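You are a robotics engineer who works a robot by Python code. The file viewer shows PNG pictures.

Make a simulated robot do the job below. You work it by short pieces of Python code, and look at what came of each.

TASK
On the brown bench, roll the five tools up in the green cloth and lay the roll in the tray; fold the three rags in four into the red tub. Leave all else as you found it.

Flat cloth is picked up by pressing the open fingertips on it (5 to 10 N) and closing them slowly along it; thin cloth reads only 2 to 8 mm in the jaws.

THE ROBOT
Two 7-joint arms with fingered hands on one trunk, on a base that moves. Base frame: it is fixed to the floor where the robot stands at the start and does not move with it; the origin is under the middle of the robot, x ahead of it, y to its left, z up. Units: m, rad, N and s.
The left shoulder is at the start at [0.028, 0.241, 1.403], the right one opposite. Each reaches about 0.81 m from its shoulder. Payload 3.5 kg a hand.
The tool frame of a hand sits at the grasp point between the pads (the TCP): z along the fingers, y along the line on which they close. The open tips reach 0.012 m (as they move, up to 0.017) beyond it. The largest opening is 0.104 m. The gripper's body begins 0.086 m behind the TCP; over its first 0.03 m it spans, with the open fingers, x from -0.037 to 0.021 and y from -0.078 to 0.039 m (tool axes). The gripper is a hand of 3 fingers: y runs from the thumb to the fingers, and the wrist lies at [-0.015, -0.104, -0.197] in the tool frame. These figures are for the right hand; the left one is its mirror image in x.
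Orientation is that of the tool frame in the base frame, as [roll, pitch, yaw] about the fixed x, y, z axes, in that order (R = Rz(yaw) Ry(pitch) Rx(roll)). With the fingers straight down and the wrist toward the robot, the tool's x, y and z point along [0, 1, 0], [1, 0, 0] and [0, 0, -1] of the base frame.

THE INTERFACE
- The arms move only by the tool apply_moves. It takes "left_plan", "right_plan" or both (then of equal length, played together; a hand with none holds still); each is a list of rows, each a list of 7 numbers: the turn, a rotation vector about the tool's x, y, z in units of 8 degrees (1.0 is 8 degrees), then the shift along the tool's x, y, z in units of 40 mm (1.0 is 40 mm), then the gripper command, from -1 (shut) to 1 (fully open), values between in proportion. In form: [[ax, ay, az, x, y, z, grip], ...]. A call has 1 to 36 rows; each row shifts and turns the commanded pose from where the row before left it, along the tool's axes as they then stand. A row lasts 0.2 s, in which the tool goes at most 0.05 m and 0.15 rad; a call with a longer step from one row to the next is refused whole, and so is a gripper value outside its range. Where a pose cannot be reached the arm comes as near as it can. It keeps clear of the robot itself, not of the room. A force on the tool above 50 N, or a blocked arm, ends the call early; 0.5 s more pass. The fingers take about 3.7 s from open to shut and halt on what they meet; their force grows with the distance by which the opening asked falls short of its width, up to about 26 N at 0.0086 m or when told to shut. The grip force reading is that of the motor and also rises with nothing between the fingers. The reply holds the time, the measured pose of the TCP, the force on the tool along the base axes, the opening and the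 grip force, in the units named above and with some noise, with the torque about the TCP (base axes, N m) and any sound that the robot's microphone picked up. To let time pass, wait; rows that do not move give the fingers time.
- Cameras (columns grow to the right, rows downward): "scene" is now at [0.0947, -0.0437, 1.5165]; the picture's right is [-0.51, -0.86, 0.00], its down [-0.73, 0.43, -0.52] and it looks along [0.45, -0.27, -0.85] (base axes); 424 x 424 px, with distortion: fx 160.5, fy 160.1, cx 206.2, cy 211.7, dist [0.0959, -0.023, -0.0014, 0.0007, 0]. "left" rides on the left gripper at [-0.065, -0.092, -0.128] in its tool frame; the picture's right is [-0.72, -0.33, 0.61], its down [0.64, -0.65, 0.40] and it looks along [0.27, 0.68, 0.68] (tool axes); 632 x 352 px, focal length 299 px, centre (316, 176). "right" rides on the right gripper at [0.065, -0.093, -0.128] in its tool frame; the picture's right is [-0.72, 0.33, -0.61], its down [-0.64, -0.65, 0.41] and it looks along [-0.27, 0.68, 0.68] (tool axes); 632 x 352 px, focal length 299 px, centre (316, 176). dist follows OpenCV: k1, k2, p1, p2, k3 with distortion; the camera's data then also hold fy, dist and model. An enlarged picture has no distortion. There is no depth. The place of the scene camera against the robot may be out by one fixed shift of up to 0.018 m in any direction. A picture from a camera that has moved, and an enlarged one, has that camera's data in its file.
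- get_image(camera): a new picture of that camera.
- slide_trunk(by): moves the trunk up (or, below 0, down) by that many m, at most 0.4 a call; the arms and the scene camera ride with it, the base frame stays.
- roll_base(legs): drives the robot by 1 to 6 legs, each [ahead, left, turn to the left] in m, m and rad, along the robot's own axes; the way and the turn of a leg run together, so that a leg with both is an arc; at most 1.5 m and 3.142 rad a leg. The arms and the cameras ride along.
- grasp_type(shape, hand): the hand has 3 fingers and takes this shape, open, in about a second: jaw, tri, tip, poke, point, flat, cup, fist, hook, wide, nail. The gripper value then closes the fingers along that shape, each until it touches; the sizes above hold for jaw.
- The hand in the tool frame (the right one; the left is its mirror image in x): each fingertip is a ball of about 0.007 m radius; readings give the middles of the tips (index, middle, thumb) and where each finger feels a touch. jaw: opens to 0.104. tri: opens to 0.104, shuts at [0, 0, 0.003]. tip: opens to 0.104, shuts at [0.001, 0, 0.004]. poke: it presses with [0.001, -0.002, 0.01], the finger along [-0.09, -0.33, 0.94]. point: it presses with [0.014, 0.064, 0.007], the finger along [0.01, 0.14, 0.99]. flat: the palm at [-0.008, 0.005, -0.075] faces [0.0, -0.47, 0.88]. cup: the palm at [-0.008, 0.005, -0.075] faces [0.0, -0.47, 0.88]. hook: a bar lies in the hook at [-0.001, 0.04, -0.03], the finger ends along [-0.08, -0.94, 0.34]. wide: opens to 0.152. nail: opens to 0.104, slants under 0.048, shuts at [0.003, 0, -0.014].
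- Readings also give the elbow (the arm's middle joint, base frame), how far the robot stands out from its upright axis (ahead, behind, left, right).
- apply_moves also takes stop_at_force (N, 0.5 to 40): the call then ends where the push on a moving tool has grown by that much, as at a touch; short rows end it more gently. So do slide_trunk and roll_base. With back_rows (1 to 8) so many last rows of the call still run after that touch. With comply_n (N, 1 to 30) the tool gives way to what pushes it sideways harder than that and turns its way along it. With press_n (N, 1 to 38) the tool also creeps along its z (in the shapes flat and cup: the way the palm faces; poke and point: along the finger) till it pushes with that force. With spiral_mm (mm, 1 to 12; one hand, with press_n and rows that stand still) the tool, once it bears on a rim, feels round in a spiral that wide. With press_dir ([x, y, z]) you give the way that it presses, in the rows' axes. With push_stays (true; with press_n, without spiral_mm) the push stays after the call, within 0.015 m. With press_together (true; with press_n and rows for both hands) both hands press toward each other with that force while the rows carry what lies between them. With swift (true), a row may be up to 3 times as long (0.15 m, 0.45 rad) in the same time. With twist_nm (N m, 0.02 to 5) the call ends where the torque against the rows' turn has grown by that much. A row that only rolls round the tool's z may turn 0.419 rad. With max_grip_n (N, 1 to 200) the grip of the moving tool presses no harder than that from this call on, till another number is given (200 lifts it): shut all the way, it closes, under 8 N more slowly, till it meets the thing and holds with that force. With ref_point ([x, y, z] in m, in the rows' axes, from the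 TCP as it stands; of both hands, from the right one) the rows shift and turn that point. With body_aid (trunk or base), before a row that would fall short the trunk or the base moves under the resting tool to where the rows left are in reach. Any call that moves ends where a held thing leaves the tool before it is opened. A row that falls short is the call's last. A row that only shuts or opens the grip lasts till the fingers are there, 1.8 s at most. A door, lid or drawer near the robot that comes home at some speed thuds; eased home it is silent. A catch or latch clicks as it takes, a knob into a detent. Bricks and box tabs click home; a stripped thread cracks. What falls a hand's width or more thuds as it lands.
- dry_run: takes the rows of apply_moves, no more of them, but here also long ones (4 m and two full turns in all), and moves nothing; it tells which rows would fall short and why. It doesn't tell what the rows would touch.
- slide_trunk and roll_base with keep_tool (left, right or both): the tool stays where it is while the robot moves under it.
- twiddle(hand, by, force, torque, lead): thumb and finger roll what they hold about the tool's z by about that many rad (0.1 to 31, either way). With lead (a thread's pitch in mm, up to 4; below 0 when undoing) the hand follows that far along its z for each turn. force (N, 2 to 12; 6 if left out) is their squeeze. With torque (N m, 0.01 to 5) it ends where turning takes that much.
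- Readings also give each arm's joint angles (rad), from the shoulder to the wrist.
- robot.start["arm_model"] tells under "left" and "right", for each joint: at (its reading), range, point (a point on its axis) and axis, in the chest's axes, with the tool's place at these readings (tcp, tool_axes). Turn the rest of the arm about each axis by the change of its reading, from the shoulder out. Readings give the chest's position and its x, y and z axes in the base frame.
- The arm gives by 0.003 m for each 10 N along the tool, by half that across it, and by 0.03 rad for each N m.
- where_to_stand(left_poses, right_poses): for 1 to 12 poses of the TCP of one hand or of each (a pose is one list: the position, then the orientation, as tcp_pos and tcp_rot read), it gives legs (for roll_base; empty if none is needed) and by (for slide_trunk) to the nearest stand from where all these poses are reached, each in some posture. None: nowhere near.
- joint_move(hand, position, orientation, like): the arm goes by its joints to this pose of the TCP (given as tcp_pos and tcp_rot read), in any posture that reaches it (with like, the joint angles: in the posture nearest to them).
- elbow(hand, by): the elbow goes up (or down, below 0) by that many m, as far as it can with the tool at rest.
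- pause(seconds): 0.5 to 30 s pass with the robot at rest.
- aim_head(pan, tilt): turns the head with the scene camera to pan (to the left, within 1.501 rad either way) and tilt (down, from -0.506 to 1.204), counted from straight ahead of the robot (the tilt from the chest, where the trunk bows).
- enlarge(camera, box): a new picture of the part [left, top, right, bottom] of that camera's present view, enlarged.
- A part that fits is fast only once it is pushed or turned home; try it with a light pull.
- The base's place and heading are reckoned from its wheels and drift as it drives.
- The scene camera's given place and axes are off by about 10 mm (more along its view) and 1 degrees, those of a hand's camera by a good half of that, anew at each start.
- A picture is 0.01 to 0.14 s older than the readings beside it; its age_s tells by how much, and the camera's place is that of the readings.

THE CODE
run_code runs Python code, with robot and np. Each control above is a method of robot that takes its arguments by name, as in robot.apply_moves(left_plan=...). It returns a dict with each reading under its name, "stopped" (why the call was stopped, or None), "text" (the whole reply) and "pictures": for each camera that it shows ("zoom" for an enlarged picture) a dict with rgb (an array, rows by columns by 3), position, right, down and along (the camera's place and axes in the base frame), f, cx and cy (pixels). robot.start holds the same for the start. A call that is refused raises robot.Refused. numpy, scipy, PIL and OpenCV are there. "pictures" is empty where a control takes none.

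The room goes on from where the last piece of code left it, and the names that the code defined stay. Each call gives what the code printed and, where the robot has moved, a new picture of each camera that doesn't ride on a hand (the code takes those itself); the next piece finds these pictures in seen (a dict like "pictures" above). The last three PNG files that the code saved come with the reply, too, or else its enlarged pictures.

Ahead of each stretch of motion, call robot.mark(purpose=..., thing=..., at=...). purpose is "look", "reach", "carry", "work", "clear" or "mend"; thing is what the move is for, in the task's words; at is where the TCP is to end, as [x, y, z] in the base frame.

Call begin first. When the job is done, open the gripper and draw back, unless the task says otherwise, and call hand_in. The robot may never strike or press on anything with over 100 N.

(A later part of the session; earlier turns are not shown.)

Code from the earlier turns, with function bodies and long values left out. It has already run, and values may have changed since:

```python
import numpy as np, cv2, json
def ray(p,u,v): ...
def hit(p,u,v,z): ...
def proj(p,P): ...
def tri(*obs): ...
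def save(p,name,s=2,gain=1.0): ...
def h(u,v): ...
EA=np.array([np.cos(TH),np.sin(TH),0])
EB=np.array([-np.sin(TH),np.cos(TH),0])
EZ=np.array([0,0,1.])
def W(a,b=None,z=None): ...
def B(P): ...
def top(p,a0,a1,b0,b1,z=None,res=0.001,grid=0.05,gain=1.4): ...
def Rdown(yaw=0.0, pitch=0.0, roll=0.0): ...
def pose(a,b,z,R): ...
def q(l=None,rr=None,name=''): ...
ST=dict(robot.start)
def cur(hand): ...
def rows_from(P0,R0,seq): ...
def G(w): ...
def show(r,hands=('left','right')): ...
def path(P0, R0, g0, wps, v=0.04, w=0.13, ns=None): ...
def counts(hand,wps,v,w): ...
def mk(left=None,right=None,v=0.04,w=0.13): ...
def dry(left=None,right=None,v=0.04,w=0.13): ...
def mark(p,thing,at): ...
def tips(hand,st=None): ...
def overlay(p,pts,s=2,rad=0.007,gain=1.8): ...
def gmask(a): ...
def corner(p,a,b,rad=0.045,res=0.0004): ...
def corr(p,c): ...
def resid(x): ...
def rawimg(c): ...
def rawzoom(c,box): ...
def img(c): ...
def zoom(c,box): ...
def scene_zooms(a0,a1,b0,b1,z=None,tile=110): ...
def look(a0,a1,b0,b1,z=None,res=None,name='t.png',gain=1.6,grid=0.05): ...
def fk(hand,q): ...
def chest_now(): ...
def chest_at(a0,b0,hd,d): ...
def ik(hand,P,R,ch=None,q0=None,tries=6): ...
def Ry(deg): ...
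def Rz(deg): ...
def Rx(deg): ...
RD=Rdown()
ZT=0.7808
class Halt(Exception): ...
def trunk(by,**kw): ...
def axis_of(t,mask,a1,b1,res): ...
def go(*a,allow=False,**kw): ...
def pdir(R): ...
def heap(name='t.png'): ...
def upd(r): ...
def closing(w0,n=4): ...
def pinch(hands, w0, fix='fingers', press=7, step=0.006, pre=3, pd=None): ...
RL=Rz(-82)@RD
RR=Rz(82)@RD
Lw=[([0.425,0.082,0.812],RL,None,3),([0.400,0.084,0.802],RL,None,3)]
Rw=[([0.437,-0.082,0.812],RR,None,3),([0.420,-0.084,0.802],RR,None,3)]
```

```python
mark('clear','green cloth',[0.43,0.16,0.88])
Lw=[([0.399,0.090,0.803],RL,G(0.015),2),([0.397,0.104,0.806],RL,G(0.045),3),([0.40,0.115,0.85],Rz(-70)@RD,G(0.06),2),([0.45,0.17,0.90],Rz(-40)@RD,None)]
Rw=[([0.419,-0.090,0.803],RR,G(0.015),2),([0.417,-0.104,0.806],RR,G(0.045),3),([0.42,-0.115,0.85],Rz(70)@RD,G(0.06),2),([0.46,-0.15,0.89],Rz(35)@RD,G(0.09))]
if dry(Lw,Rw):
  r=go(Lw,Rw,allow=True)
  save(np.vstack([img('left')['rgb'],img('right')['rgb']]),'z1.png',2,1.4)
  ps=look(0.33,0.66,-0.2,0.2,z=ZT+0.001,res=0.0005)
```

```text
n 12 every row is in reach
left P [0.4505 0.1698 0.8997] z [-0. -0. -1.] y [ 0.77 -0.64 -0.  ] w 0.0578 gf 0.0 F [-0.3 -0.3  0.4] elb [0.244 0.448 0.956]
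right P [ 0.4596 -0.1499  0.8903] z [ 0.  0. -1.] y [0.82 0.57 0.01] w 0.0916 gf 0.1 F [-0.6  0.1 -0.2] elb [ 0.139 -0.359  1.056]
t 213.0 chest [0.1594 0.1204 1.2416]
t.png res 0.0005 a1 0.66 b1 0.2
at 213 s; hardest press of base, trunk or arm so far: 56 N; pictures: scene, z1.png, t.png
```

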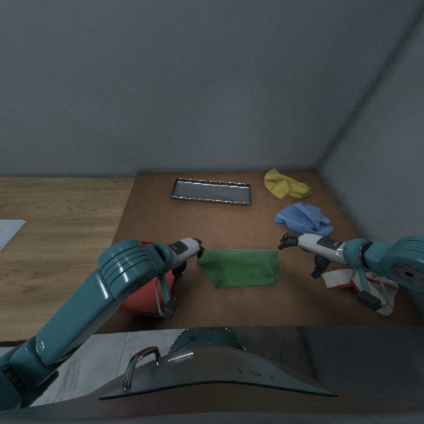

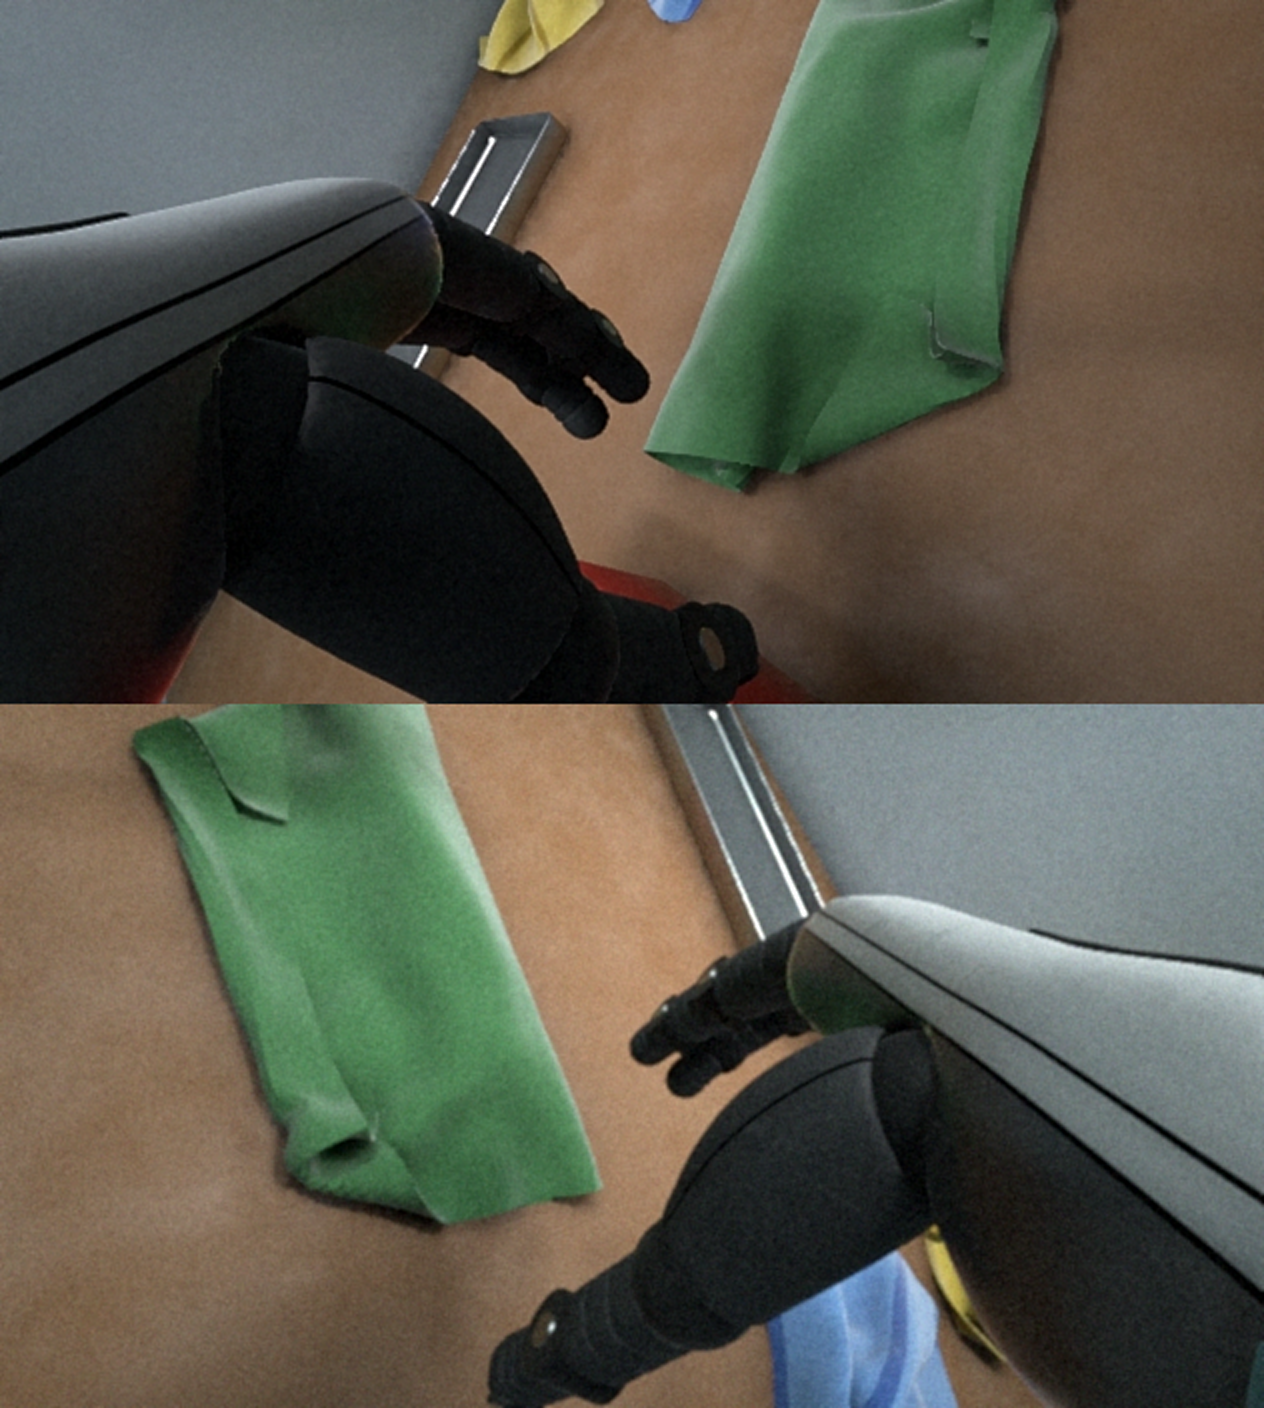

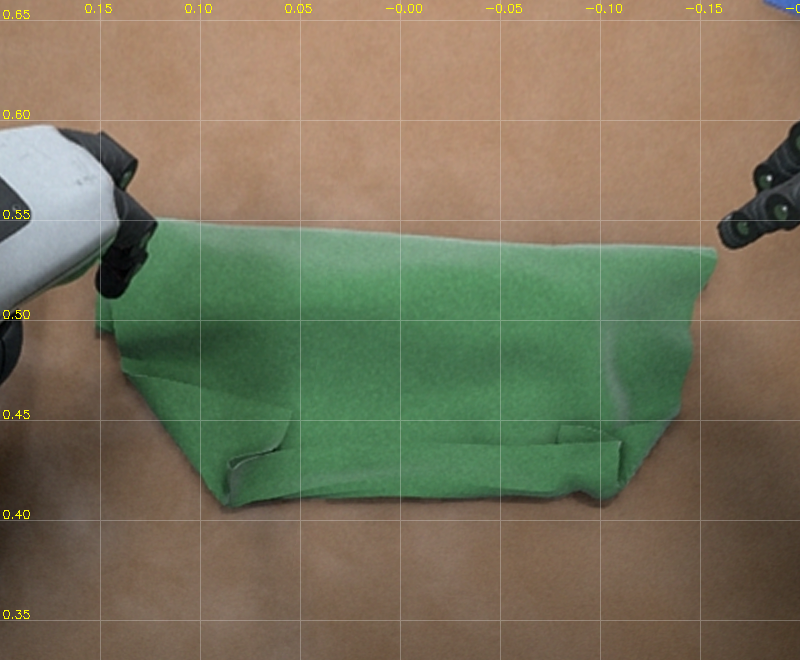

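```python
zl=zoom('left',[300,0,560,260]); zr=zoom('right',[50,0,320,280])
save(zoom('left',[300,190,420,270]),'z1.png',2,1.8)
def hp(a):
    g=a.astype(np.float32).mean(2); return cv2.GaussianBlur(g,(0,0),0.8)-cv2.GaussianBlur(g,(0,0),5)
def stereo(p,q,a0,a1,b0,b1,zs,res=0.0006,win=13):
    S=[]
    for z in zs:
        A=hp(top(p,a0,a1,b0,b1,z=z,res=res,grid=0,gain=1));C=hp(top(q,a0,a1,b0,b1,z=z,res=res,grid=0,gain=1))
        f=lambda x:cv2.GaussianBlur(x,(0,0),win)
        S.append(f(A*C)/np.sqrt(f(A*A)*f(C*C)+1e-6))
    return np.array(S)
zs=ZT+np.arange(0,0.045,0.001)
ps=scene_zooms(0.39,0.56,-0.16,0.16,tile=60)
for nm,(p,q) in dict(ls=(zl,ps),lr=(zl,zr)).items():
    S=stereo(p,q,0.40,0.56,-0.1,0.1,zs,win=8)
    for b in (0.06,0.0,-0.06):
        j=int((0.1-b)/0.0006); prof=S[:,:,max(0,j-25):j+25].mean(2)
        print(nm,b,[(round(0.56-i*0.0006,3),int(prof[:,i].argmax()),round(float(prof[:,i].max()),2)) for i in range(25,250,17)])
```

```text
ls 0.06 [(0.545, 16, 0.85), (0.535, 16, 0.58), (0.525, 33, 0.23), (0.514, 34, 0.39), (0.504, 36, 0.31), (0.494, 36, 0.27), (0.484, 26, 0.21), (0.474, 13, 0.23), (0.463, 5, 0.5), (0.453, 5, 0.61), (0.443, 4, 0.55), (0.433, 4, 0.35), (0.423, 0, 0.56), (0.412, 0, 0.78)]
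ls 0.0 [(0.545, 19, 0.77), (0.535, 19, 0.88), (0.525, 19, 0.54), (0.514, 38, 0.36), (0.504, 36, 0.43), (0.494, 34, 0.21), (0.484, 28, 0.12), (0.474, 11, 0.2), (0.463, 10, 0.17), (0.453, 2, 0.33), (0.443, 1, 0.35), (0.433, 1, 0.39), (0.423, 7, 0.7), (0.412, 20, 0.96)]
ls -0.06 [(0.545, 23, 0.12), (0.535, 24, 0.85), (0.525, 24, 0.79), (0.514, 2, 0.15), (0.504, 33, 0.48), (0.494, 31, 0.3), (0.484, 26, 0.23), (0.474, 21, 0.27), (0.463, 10, 0.4), (0.453, 8, 0.35), (0.443, 6, 0.51), (0.433, 6, 0.39), (0.423, 9, 0.63), (0.412, 9, 0.81)]
lr 0.06 [(0.545, 20, 0.35), (0.535, 32, 0.6), (0.525, 38, 0.74), (0.514, 42, 0.71), (0.504, 44, 0.38), (0.494, 10, 0.17), (0.484, 25, 0.12), (0.474, 35, 0.11), (0.463, 5, 0.3), (0.453, 4, 0.45), (0.443, 4, 0.41), (0.433, 4, 0.4), (0.423, 2, 0.56), (0.412, 0, 0.75)]
lr 0.0 [(0.545, 19, 0.3), (0.535, 29, 0.6), (0.525, 39, 0.84), (0.514, 44, 0.93), (0.504, 44, 0.7), (0.494, 43, 0.19), (0.484, 29, 0.12), (0.474, 11, 0.09), (0.463, 15, 0.11), (0.453, 20, 0.12), (0.443, 14, 0.13), (0.433, 0, 0.47), (0.423, 0, 0.5), (0.412, 0, 0.58)]
lr -0.06 [(0.545, 14, 0.2), (0.535, 26, 0.4), (0.525, 37, 0.57), (0.514, 44, 0.77), (0.504, 44, 0.62), (0.494, 40, 0.26), (0.484, 26, 0.17), (0.474, 0, 0.2), (0.463, 0, 0.2), (0.453, 18, 0.2), (0.443, 7, 0.28), (0.433, 9, 0.19), (0.423, 15, 0.34), (0.412, 0, 0.69)]
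at 213 s; hardest press of base, trunk or arm so far: 56 N; pictures: z1.png
```

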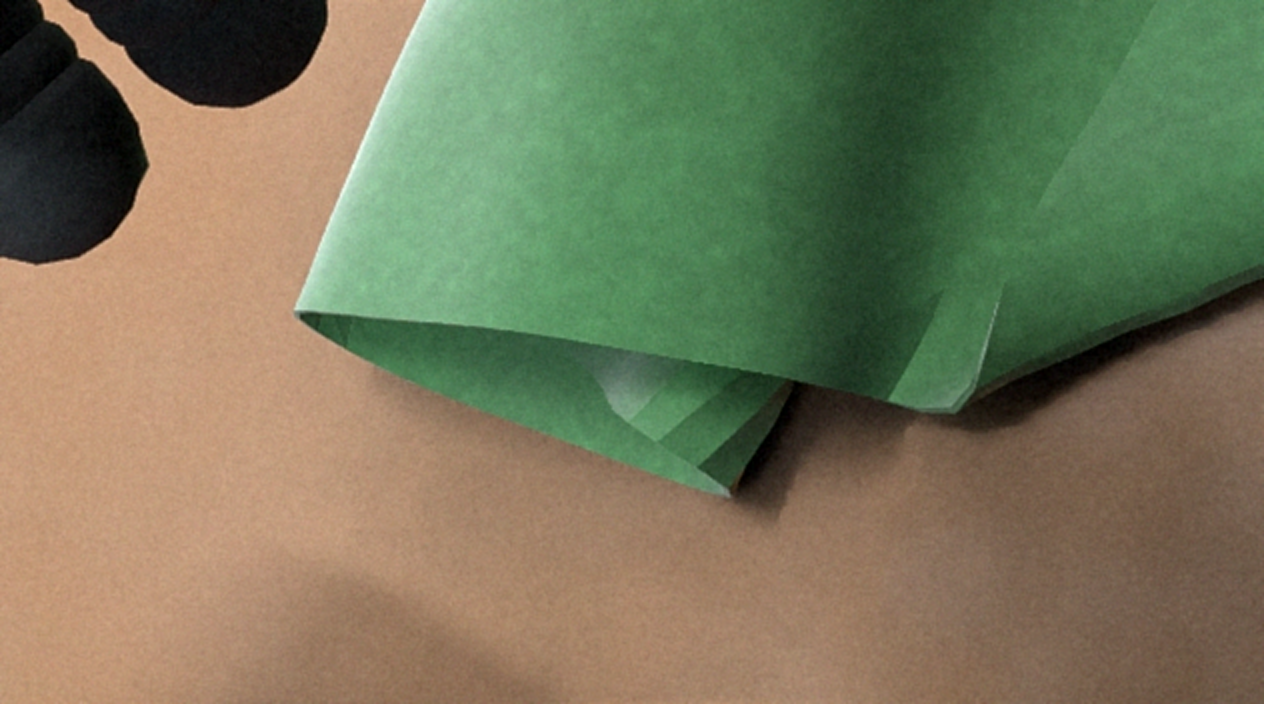

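```python
ps=scene_zooms(0.74,1.0,-0.15,0.31)
save(np.vstack([top(ps,0.74,0.98,-0.15,0.31,z=ZT+zz,res=0.0005,gain=1.4) for zz in(0.03,0.002)]),'t.png',1)
Rg=Rz(-2.5)@RD
Rw=[([0.50,-0.03,0.875],Rz(5)@RD,G(0.074)),([0.503,0.003,0.845],Rg,None),([0.503,0.003,0.7985],Rg,None,4)]
Lw=[([0.46,0.26,0.97],Rz(-25)@RD,None),([0.46,0.30,1.0],Rz(-20)@RD,None),([0.46,0.32,1.03],Rz(-20)@RD,None)]
if dry(Lw,Rw):
    mark('reach','roll',[0.503,0.003,0.7985])
    r=go(Lw,Rw)
    save(img('right'),'z1.png',2,1.3)
```

```text
n 10 left hand would fall short: row 2, 3, 4, 5, 6, 7, 8, 9, 10 (row 2: joint 4 at its end (1 is at the shoulder); short by 0.007 m and 0.017 rad; the last pose is in reach with the trunk moved by 0.15 m; with body_aid the robot looks for a place from which the rows are in reach)
at 213 s; hardest press of base, trunk or arm so far: 56 N; pictures: scene, t.png
```

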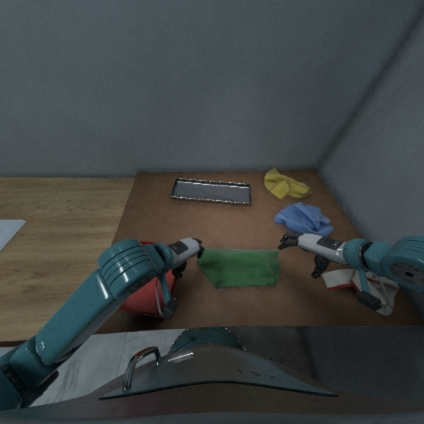

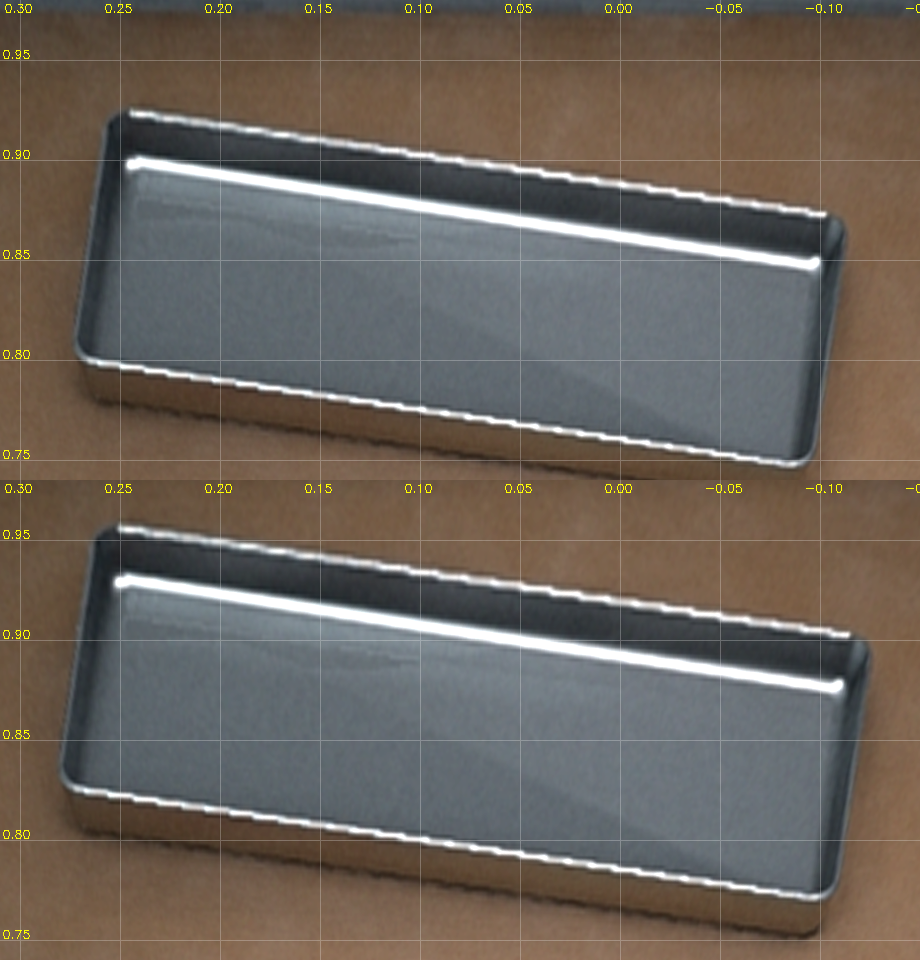

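```python
Lw=[([0.50,0.24,0.905],Rz(-40)@RD,None),([0.52,0.28,0.905],None,None),([0.53,0.30,0.905],None,None)]
if dry(Lw,Rw):
    mark('reach','roll',[0.503,0.003,0.7985])
    r=go(Lw,Rw)
    save(img('right'),'z1.png',2,1.3)
    r=go(None,[(None,None,G(0.05),3),(None,None,-1,5)],max_grip_n=12,allow=True); print(ST['right_fingertips'])
    save(img('right'),'z2.png',2,1.3)
```

```text
n 10 every row is in reach
left P [0.5294 0.2997 0.9056] z [-0.    0.01 -1.  ] y [ 0.77 -0.64 -0.01] w 0.0578 gf 0.0 F [-0.1 -0.1  0.2] elb [0.251 0.534 1.   ]
right P [0.5019 0.003  0.7978] z [-0.   -0.01 -1.  ] y [ 1.   -0.03 -0.  ] w 0.0726 gf 0.1 F [-0.2 -0.3  0.3] elb [ 0.179 -0.173  0.941]
t 215.6 chest [0.1595 0.1204 1.2415]
NOTE ['right_touch: [[0.006, 0.0201, 0.0038], [-0.0106, 0.021, 0.0035], -]']
right P [0.5028 0.0034 0.801 ] z [ 0.   -0.01 -1.  ] y [ 1.   -0.03  0.  ] w 0.0391 gf 12.0 F [-1.3  0.4  6.6] elb [ 0.18  -0.174  0.941]
t 218.0 chest [0.1592 0.1206 1.2415]
[[0.006, 0.0248, 0.0037], [-0.0106, 0.0274, 0.004], [0.0005, -0.0286, 0.0031]]
at 218 s; hardest press of base, trunk or arm so far: 56 N; pictures: scene, z1.png, z2.png
```

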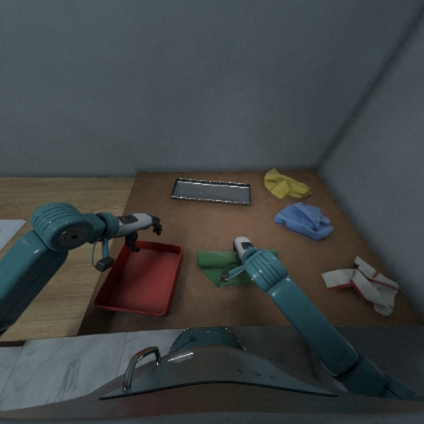

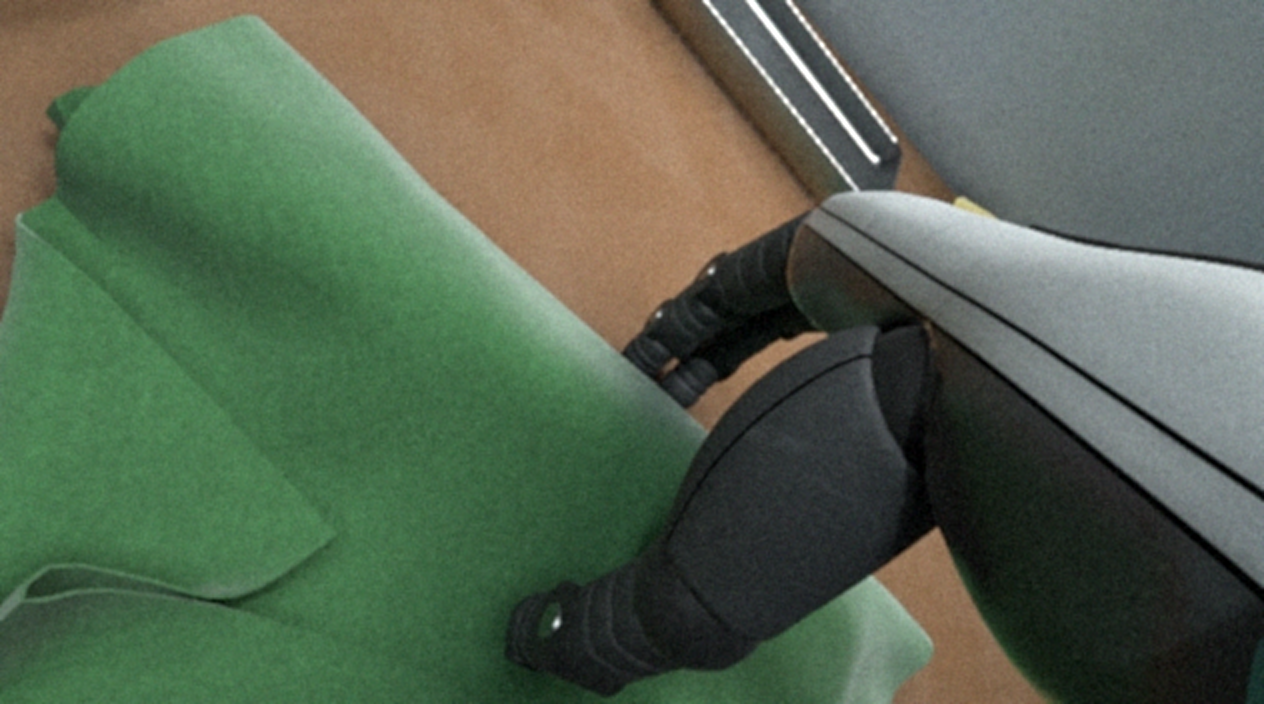

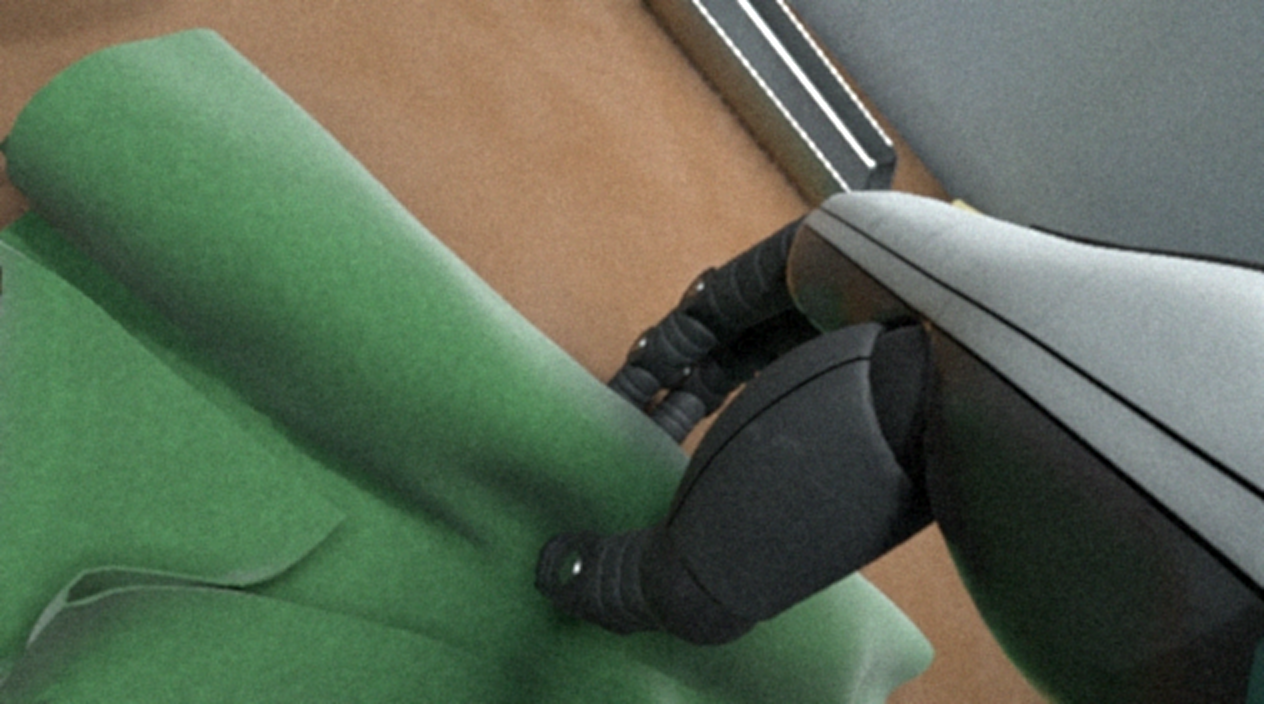

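```python
mark('carry','roll',[0.84,0.079,0.805])
r=go(None,[([0.503,0.003,0.821],Rg,None,4)],allow=True); print(ST['right_fingertips'])
save(img('right'),'z2.png',2,1.3)
save(zoom('scene',[180,220,300,310]),'z1.png',2,1.5)
```

```text
NOTE ['right_touch: [[0.0051, 0.0082, 0.0057], -, -]']
right P [0.5025 0.0023 0.8174] z [ 0.  0. -1.] y [ 1.   -0.05  0.  ] w 0.0213 gf 11.7 F [-0.4  0.1 -1.5] elb [ 0.182 -0.171  0.941]
t 219.9 chest [0.1595 0.1204 1.2415]
[[0.0061, 0.0146, 0.003], [-0.011, 0.0156, 0.0028], [0.0012, -0.0139, 0.0004]]
at 221 s; hardest press of base, trunk or arm so far: 56 N; pictures: scene, z2.png, z1.png
```

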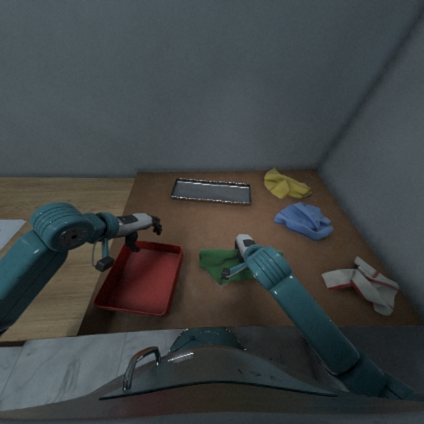

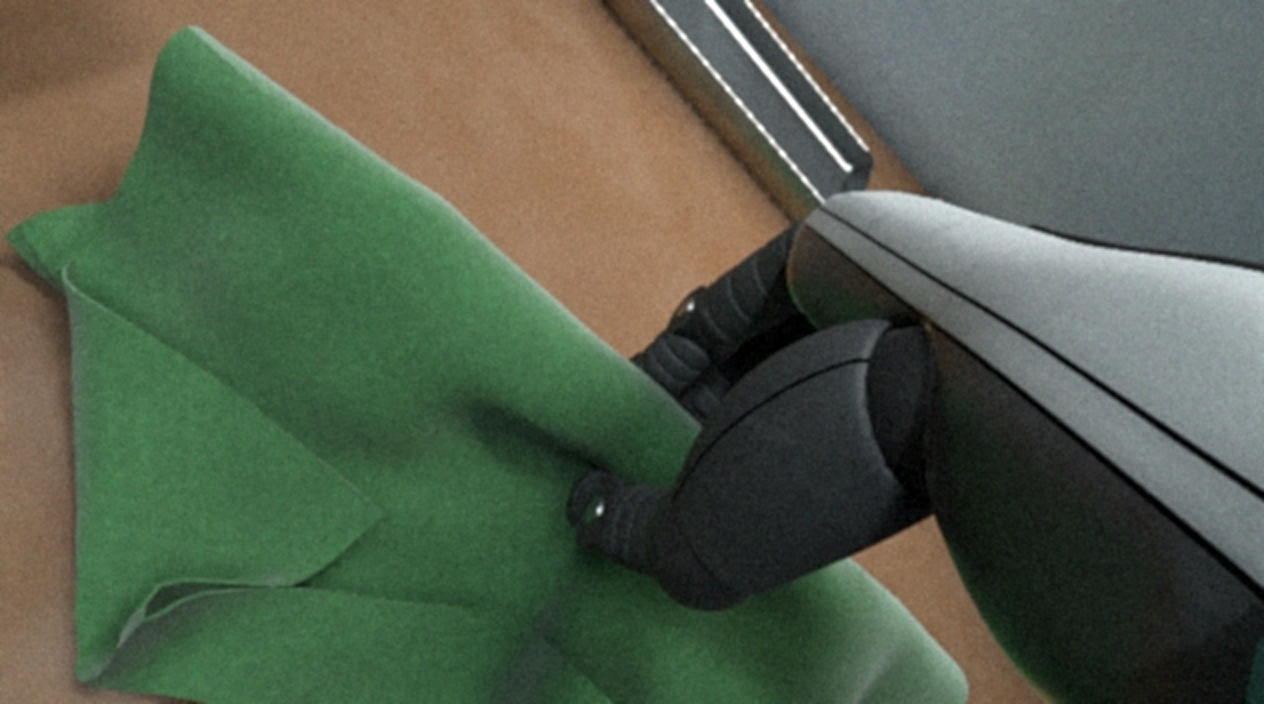

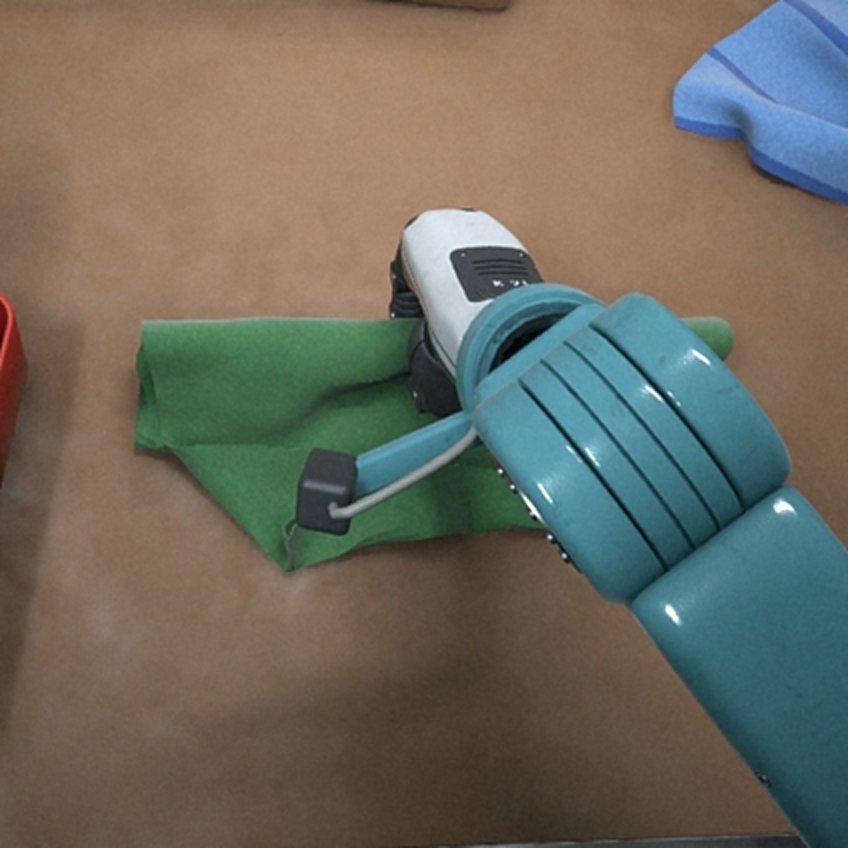

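```python
pl=img('left'); save(pl,'z2.png',2,1.3)
uv=proj(pl,W(0.5,0.1,0.8))[0]; print(uv)
save(zoom('left',np.clip([uv[0]-90,uv[1]-70,uv[0]+90,uv[1]+60],0,[632,352,632,352])),'z1.png',2,1.6)
```

```text
[506.0355  48.6244]
at 224 s; hardest press of base, trunk or arm so far: 56 N; pictures: z2.png, z1.png
```

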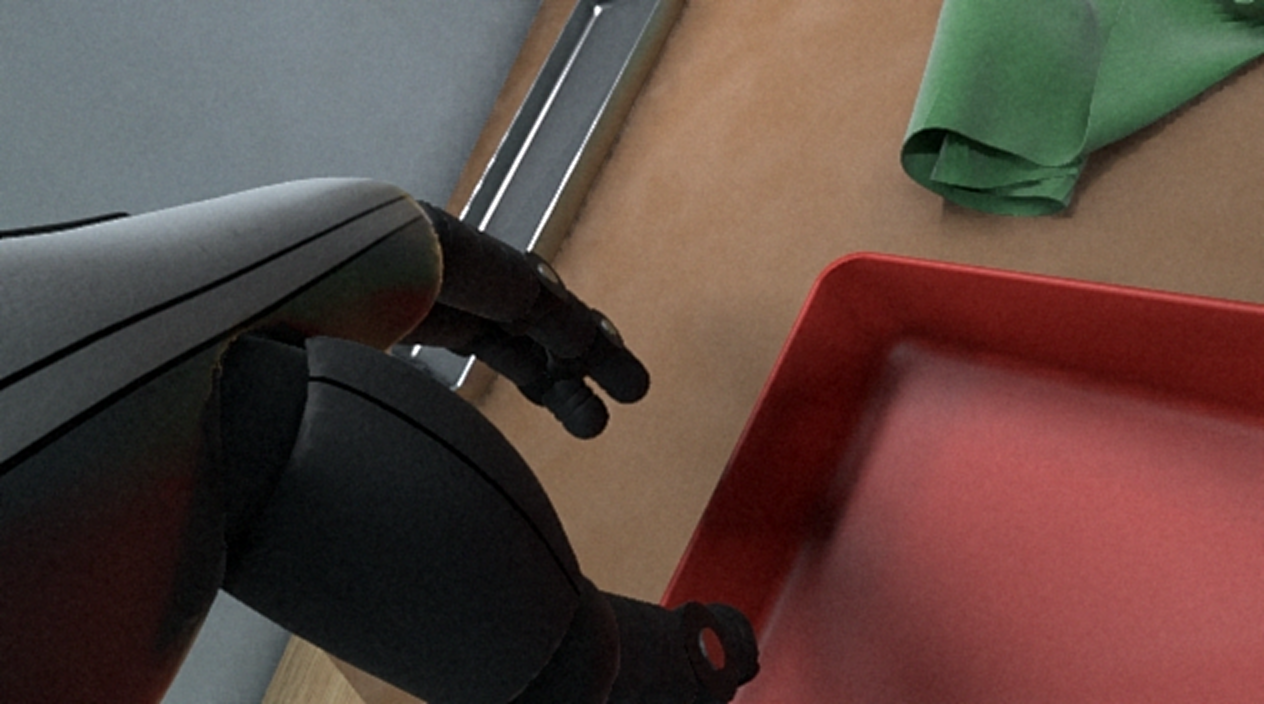

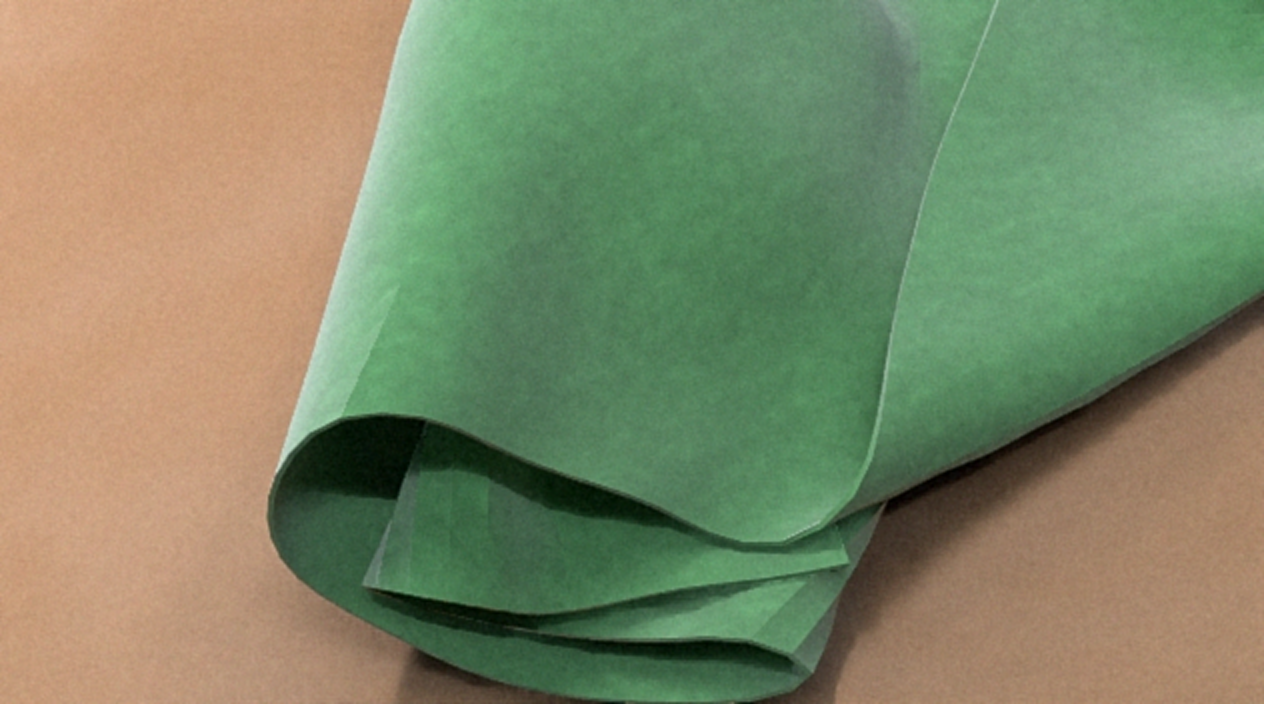

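```python
r=go(None,[([0.503,0.003,0.852],Rg,None,5)],allow=True); print(ST['right_fingertips'])
save(zoom('left',[400,0,632,130]),'z1.png',2,1.6)
save(img('right'),'z2.png',2,1.3)
```

```text
NOTE ['right_touch: [[0.0057, 0.0049, 0.0009], [-0.0109, 0.0064, 0.0003], [0.0008, -0.0051, -0.0052]]']
right P [0.5031 0.0032 0.8522] z [ 0. -0. -1.] y [ 1.   -0.04  0.  ] w 0.0114 gf 12.0 F [-0.1  0.6 -1.9] elb [ 0.195 -0.165  0.94 ]
t 227.7 chest [0.1595 0.1205 1.2415]
[[0.0058, 0.0105, 0.0029], [-0.0108, 0.0107, 0.0046], [0.0011, -0.0104, 0.0017]]
at 229 s; hardest press of base, trunk or arm so far: 56 N; pictures: scene, z1.png, z2.png
```

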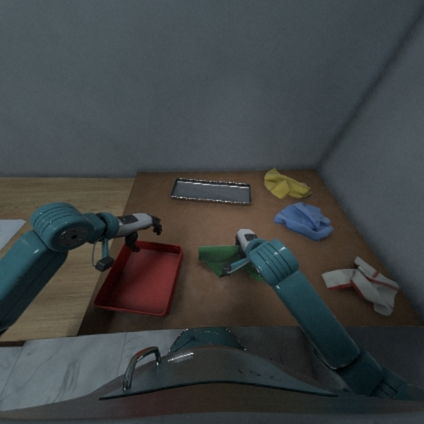

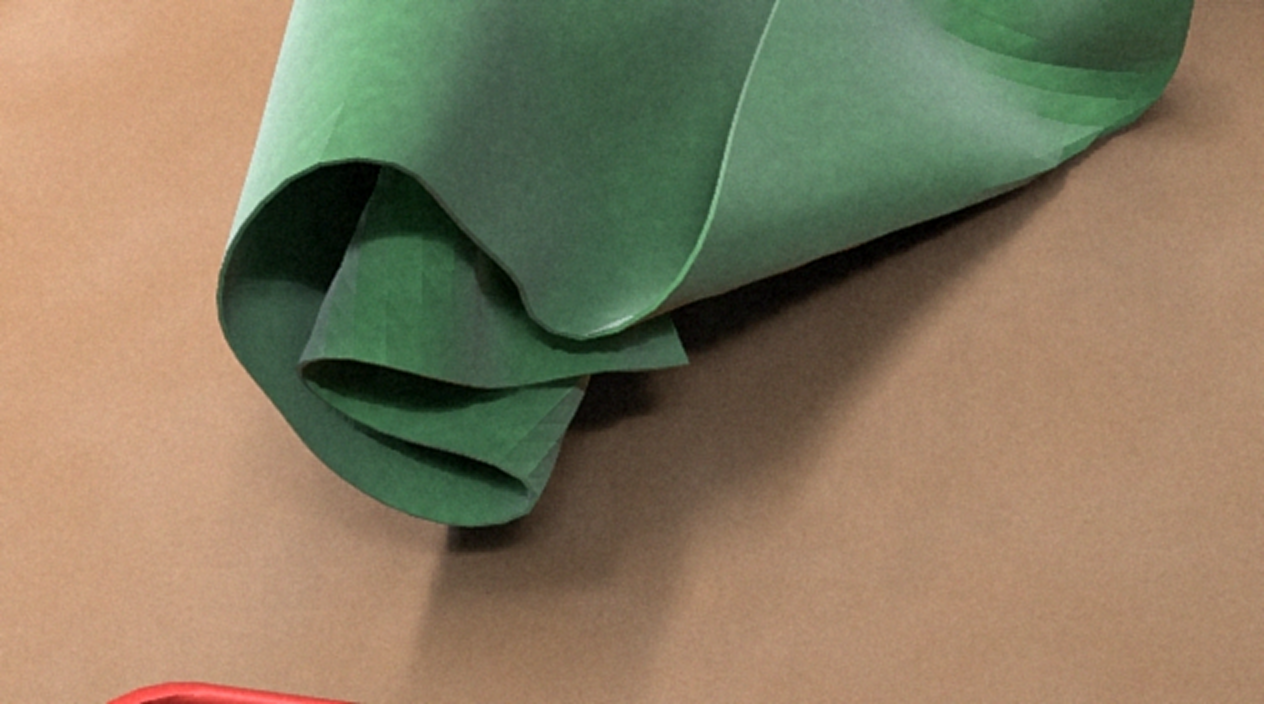

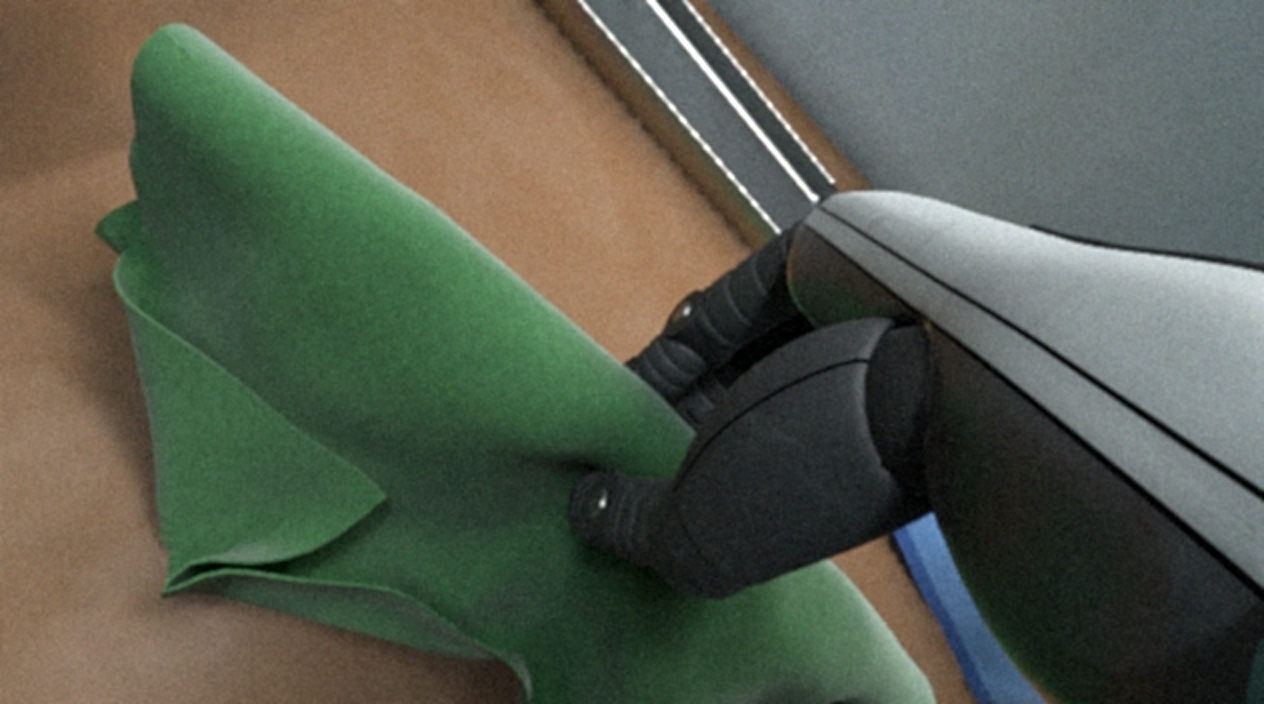

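```python
r=go(None,[([0.53,-0.01,0.925],Rg,None,6)],allow=True); print(ST['right_fingertips'])
save(img('left'),'z1.png',2,1.4)
save(img('right'),'z2.png',2,1.3)
```

```text
NOTE ['right_touch: [[0.0062, 0.0051, 0.0006], [-0.0105, 0.0062, -0.0004], [0.0011, -0.0046, -0.005]]']
right P [ 0.5304 -0.0092  0.9253] z [-0. -0. -1.] y [ 1.   -0.04 -0.  ] w 0.0114 gf 12.2 F [-0.4  0.2 -1.5] elb [ 0.26  -0.168  0.953]
t 232.7 chest [0.1596 0.1206 1.2416]
[[0.0058, 0.0105, 0.0029], [-0.0108, 0.0107, 0.0046], [0.0011, -0.0104, 0.0017]]
at 234 s; hardest press of base, trunk or arm so far: 56 N; pictures: scene, z1.png, z2.png
```

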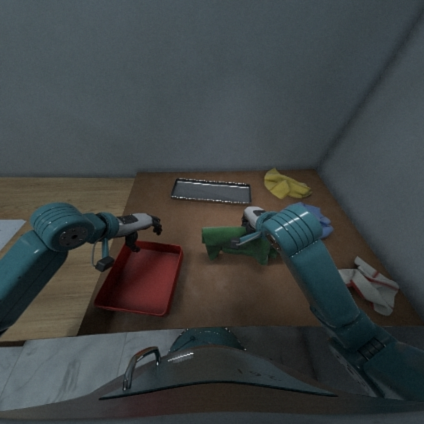

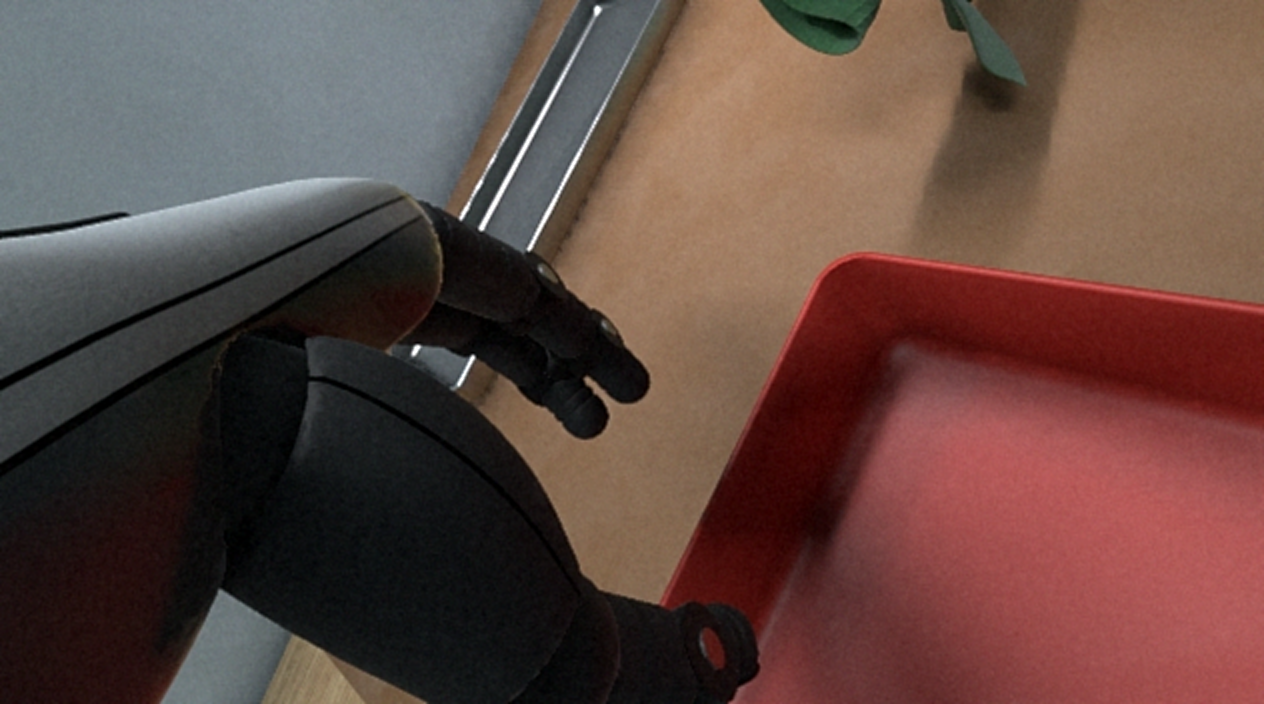

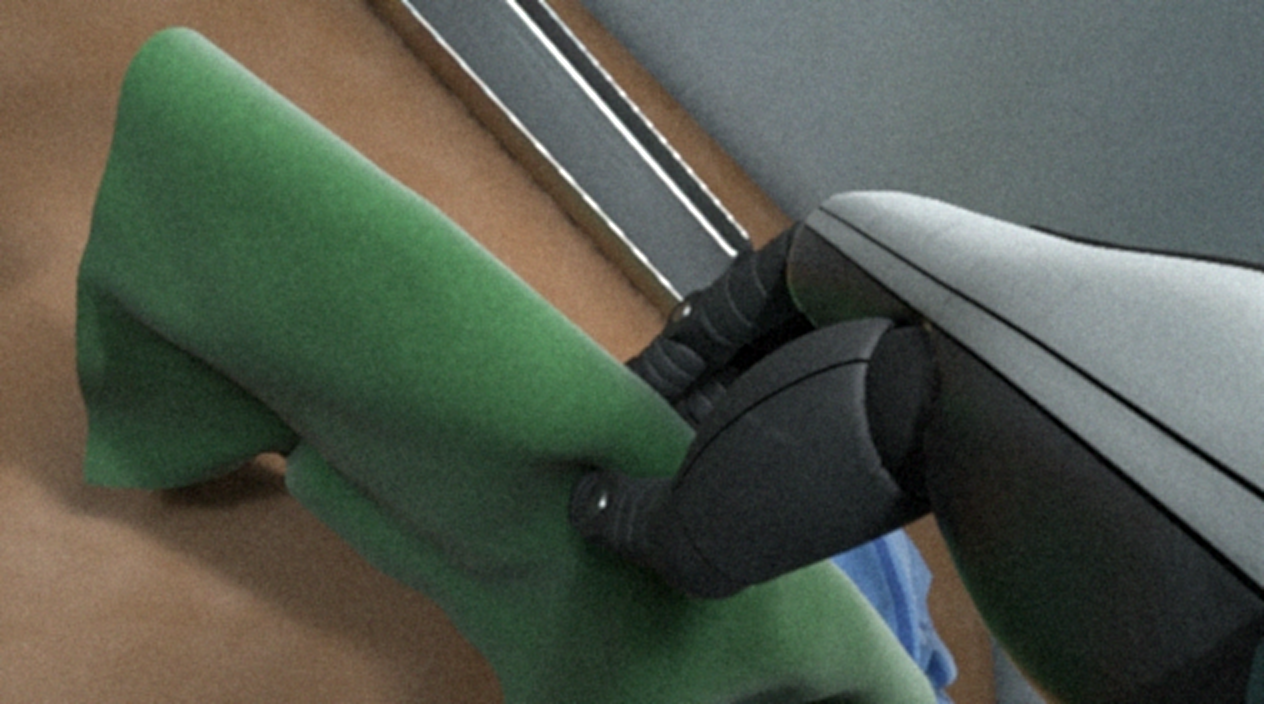

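```python
zs_=zoom('scene',[185,205,295,285]); save(zs_,'z1.png',2,1.6)
zl=zoom('left',[340,0,560,90]); save(zl,'z2.png',2,1.6)
def front(p,a,b0,b1,z0,z1,res=0.0005,gain=1.4,grid=0.02):
    zz=np.arange(z1,z0,-res);bb=np.arange(b1,b0,-res);Z,Bb=np.meshgrid(zz,bb,indexing='ij')
    P=a*EA+Bb.reshape(-1,1)*EB+Z.reshape(-1,1)*EZ
    uv=proj(p,P).astype(np.float32).reshape(*Z.shape,2)
    o=np.clip(cv2.remap(p['rgb'],uv[...,0],uv[...,1],cv2.INTER_CUBIC)*float(gain),0,255).astype(np.uint8)
    for z in np.arange(np.ceil(z0/grid)*grid,z1,grid):
        y=int((z1-z)/res);cv2.line(o,(0,y),(40,y),(255,255,0),1);cv2.putText(o,'%.2f'%z,(2,y-2),0,0.4,(255,255,0),1)
    for b in np.arange(np.ceil(b0/0.05)*0.05,b1,0.05):
        x=int((b1-b)/res);cv2.line(o,(x,0),(x,20),(255,255,0),1);cv2.putText(o,'%.2f'%b,(x+2,12),0,0.4,(255,255,0),1)
    return o
save(np.vstack([front(p,0.515,-0.2,0.18,0.77,0.96) for p in(zs_,img('right'))]),'t.png',1)
```

```text
at 237 s; hardest press of base, trunk or arm so far: 56 N; pictures: z1.png, z2.png, t.png
```

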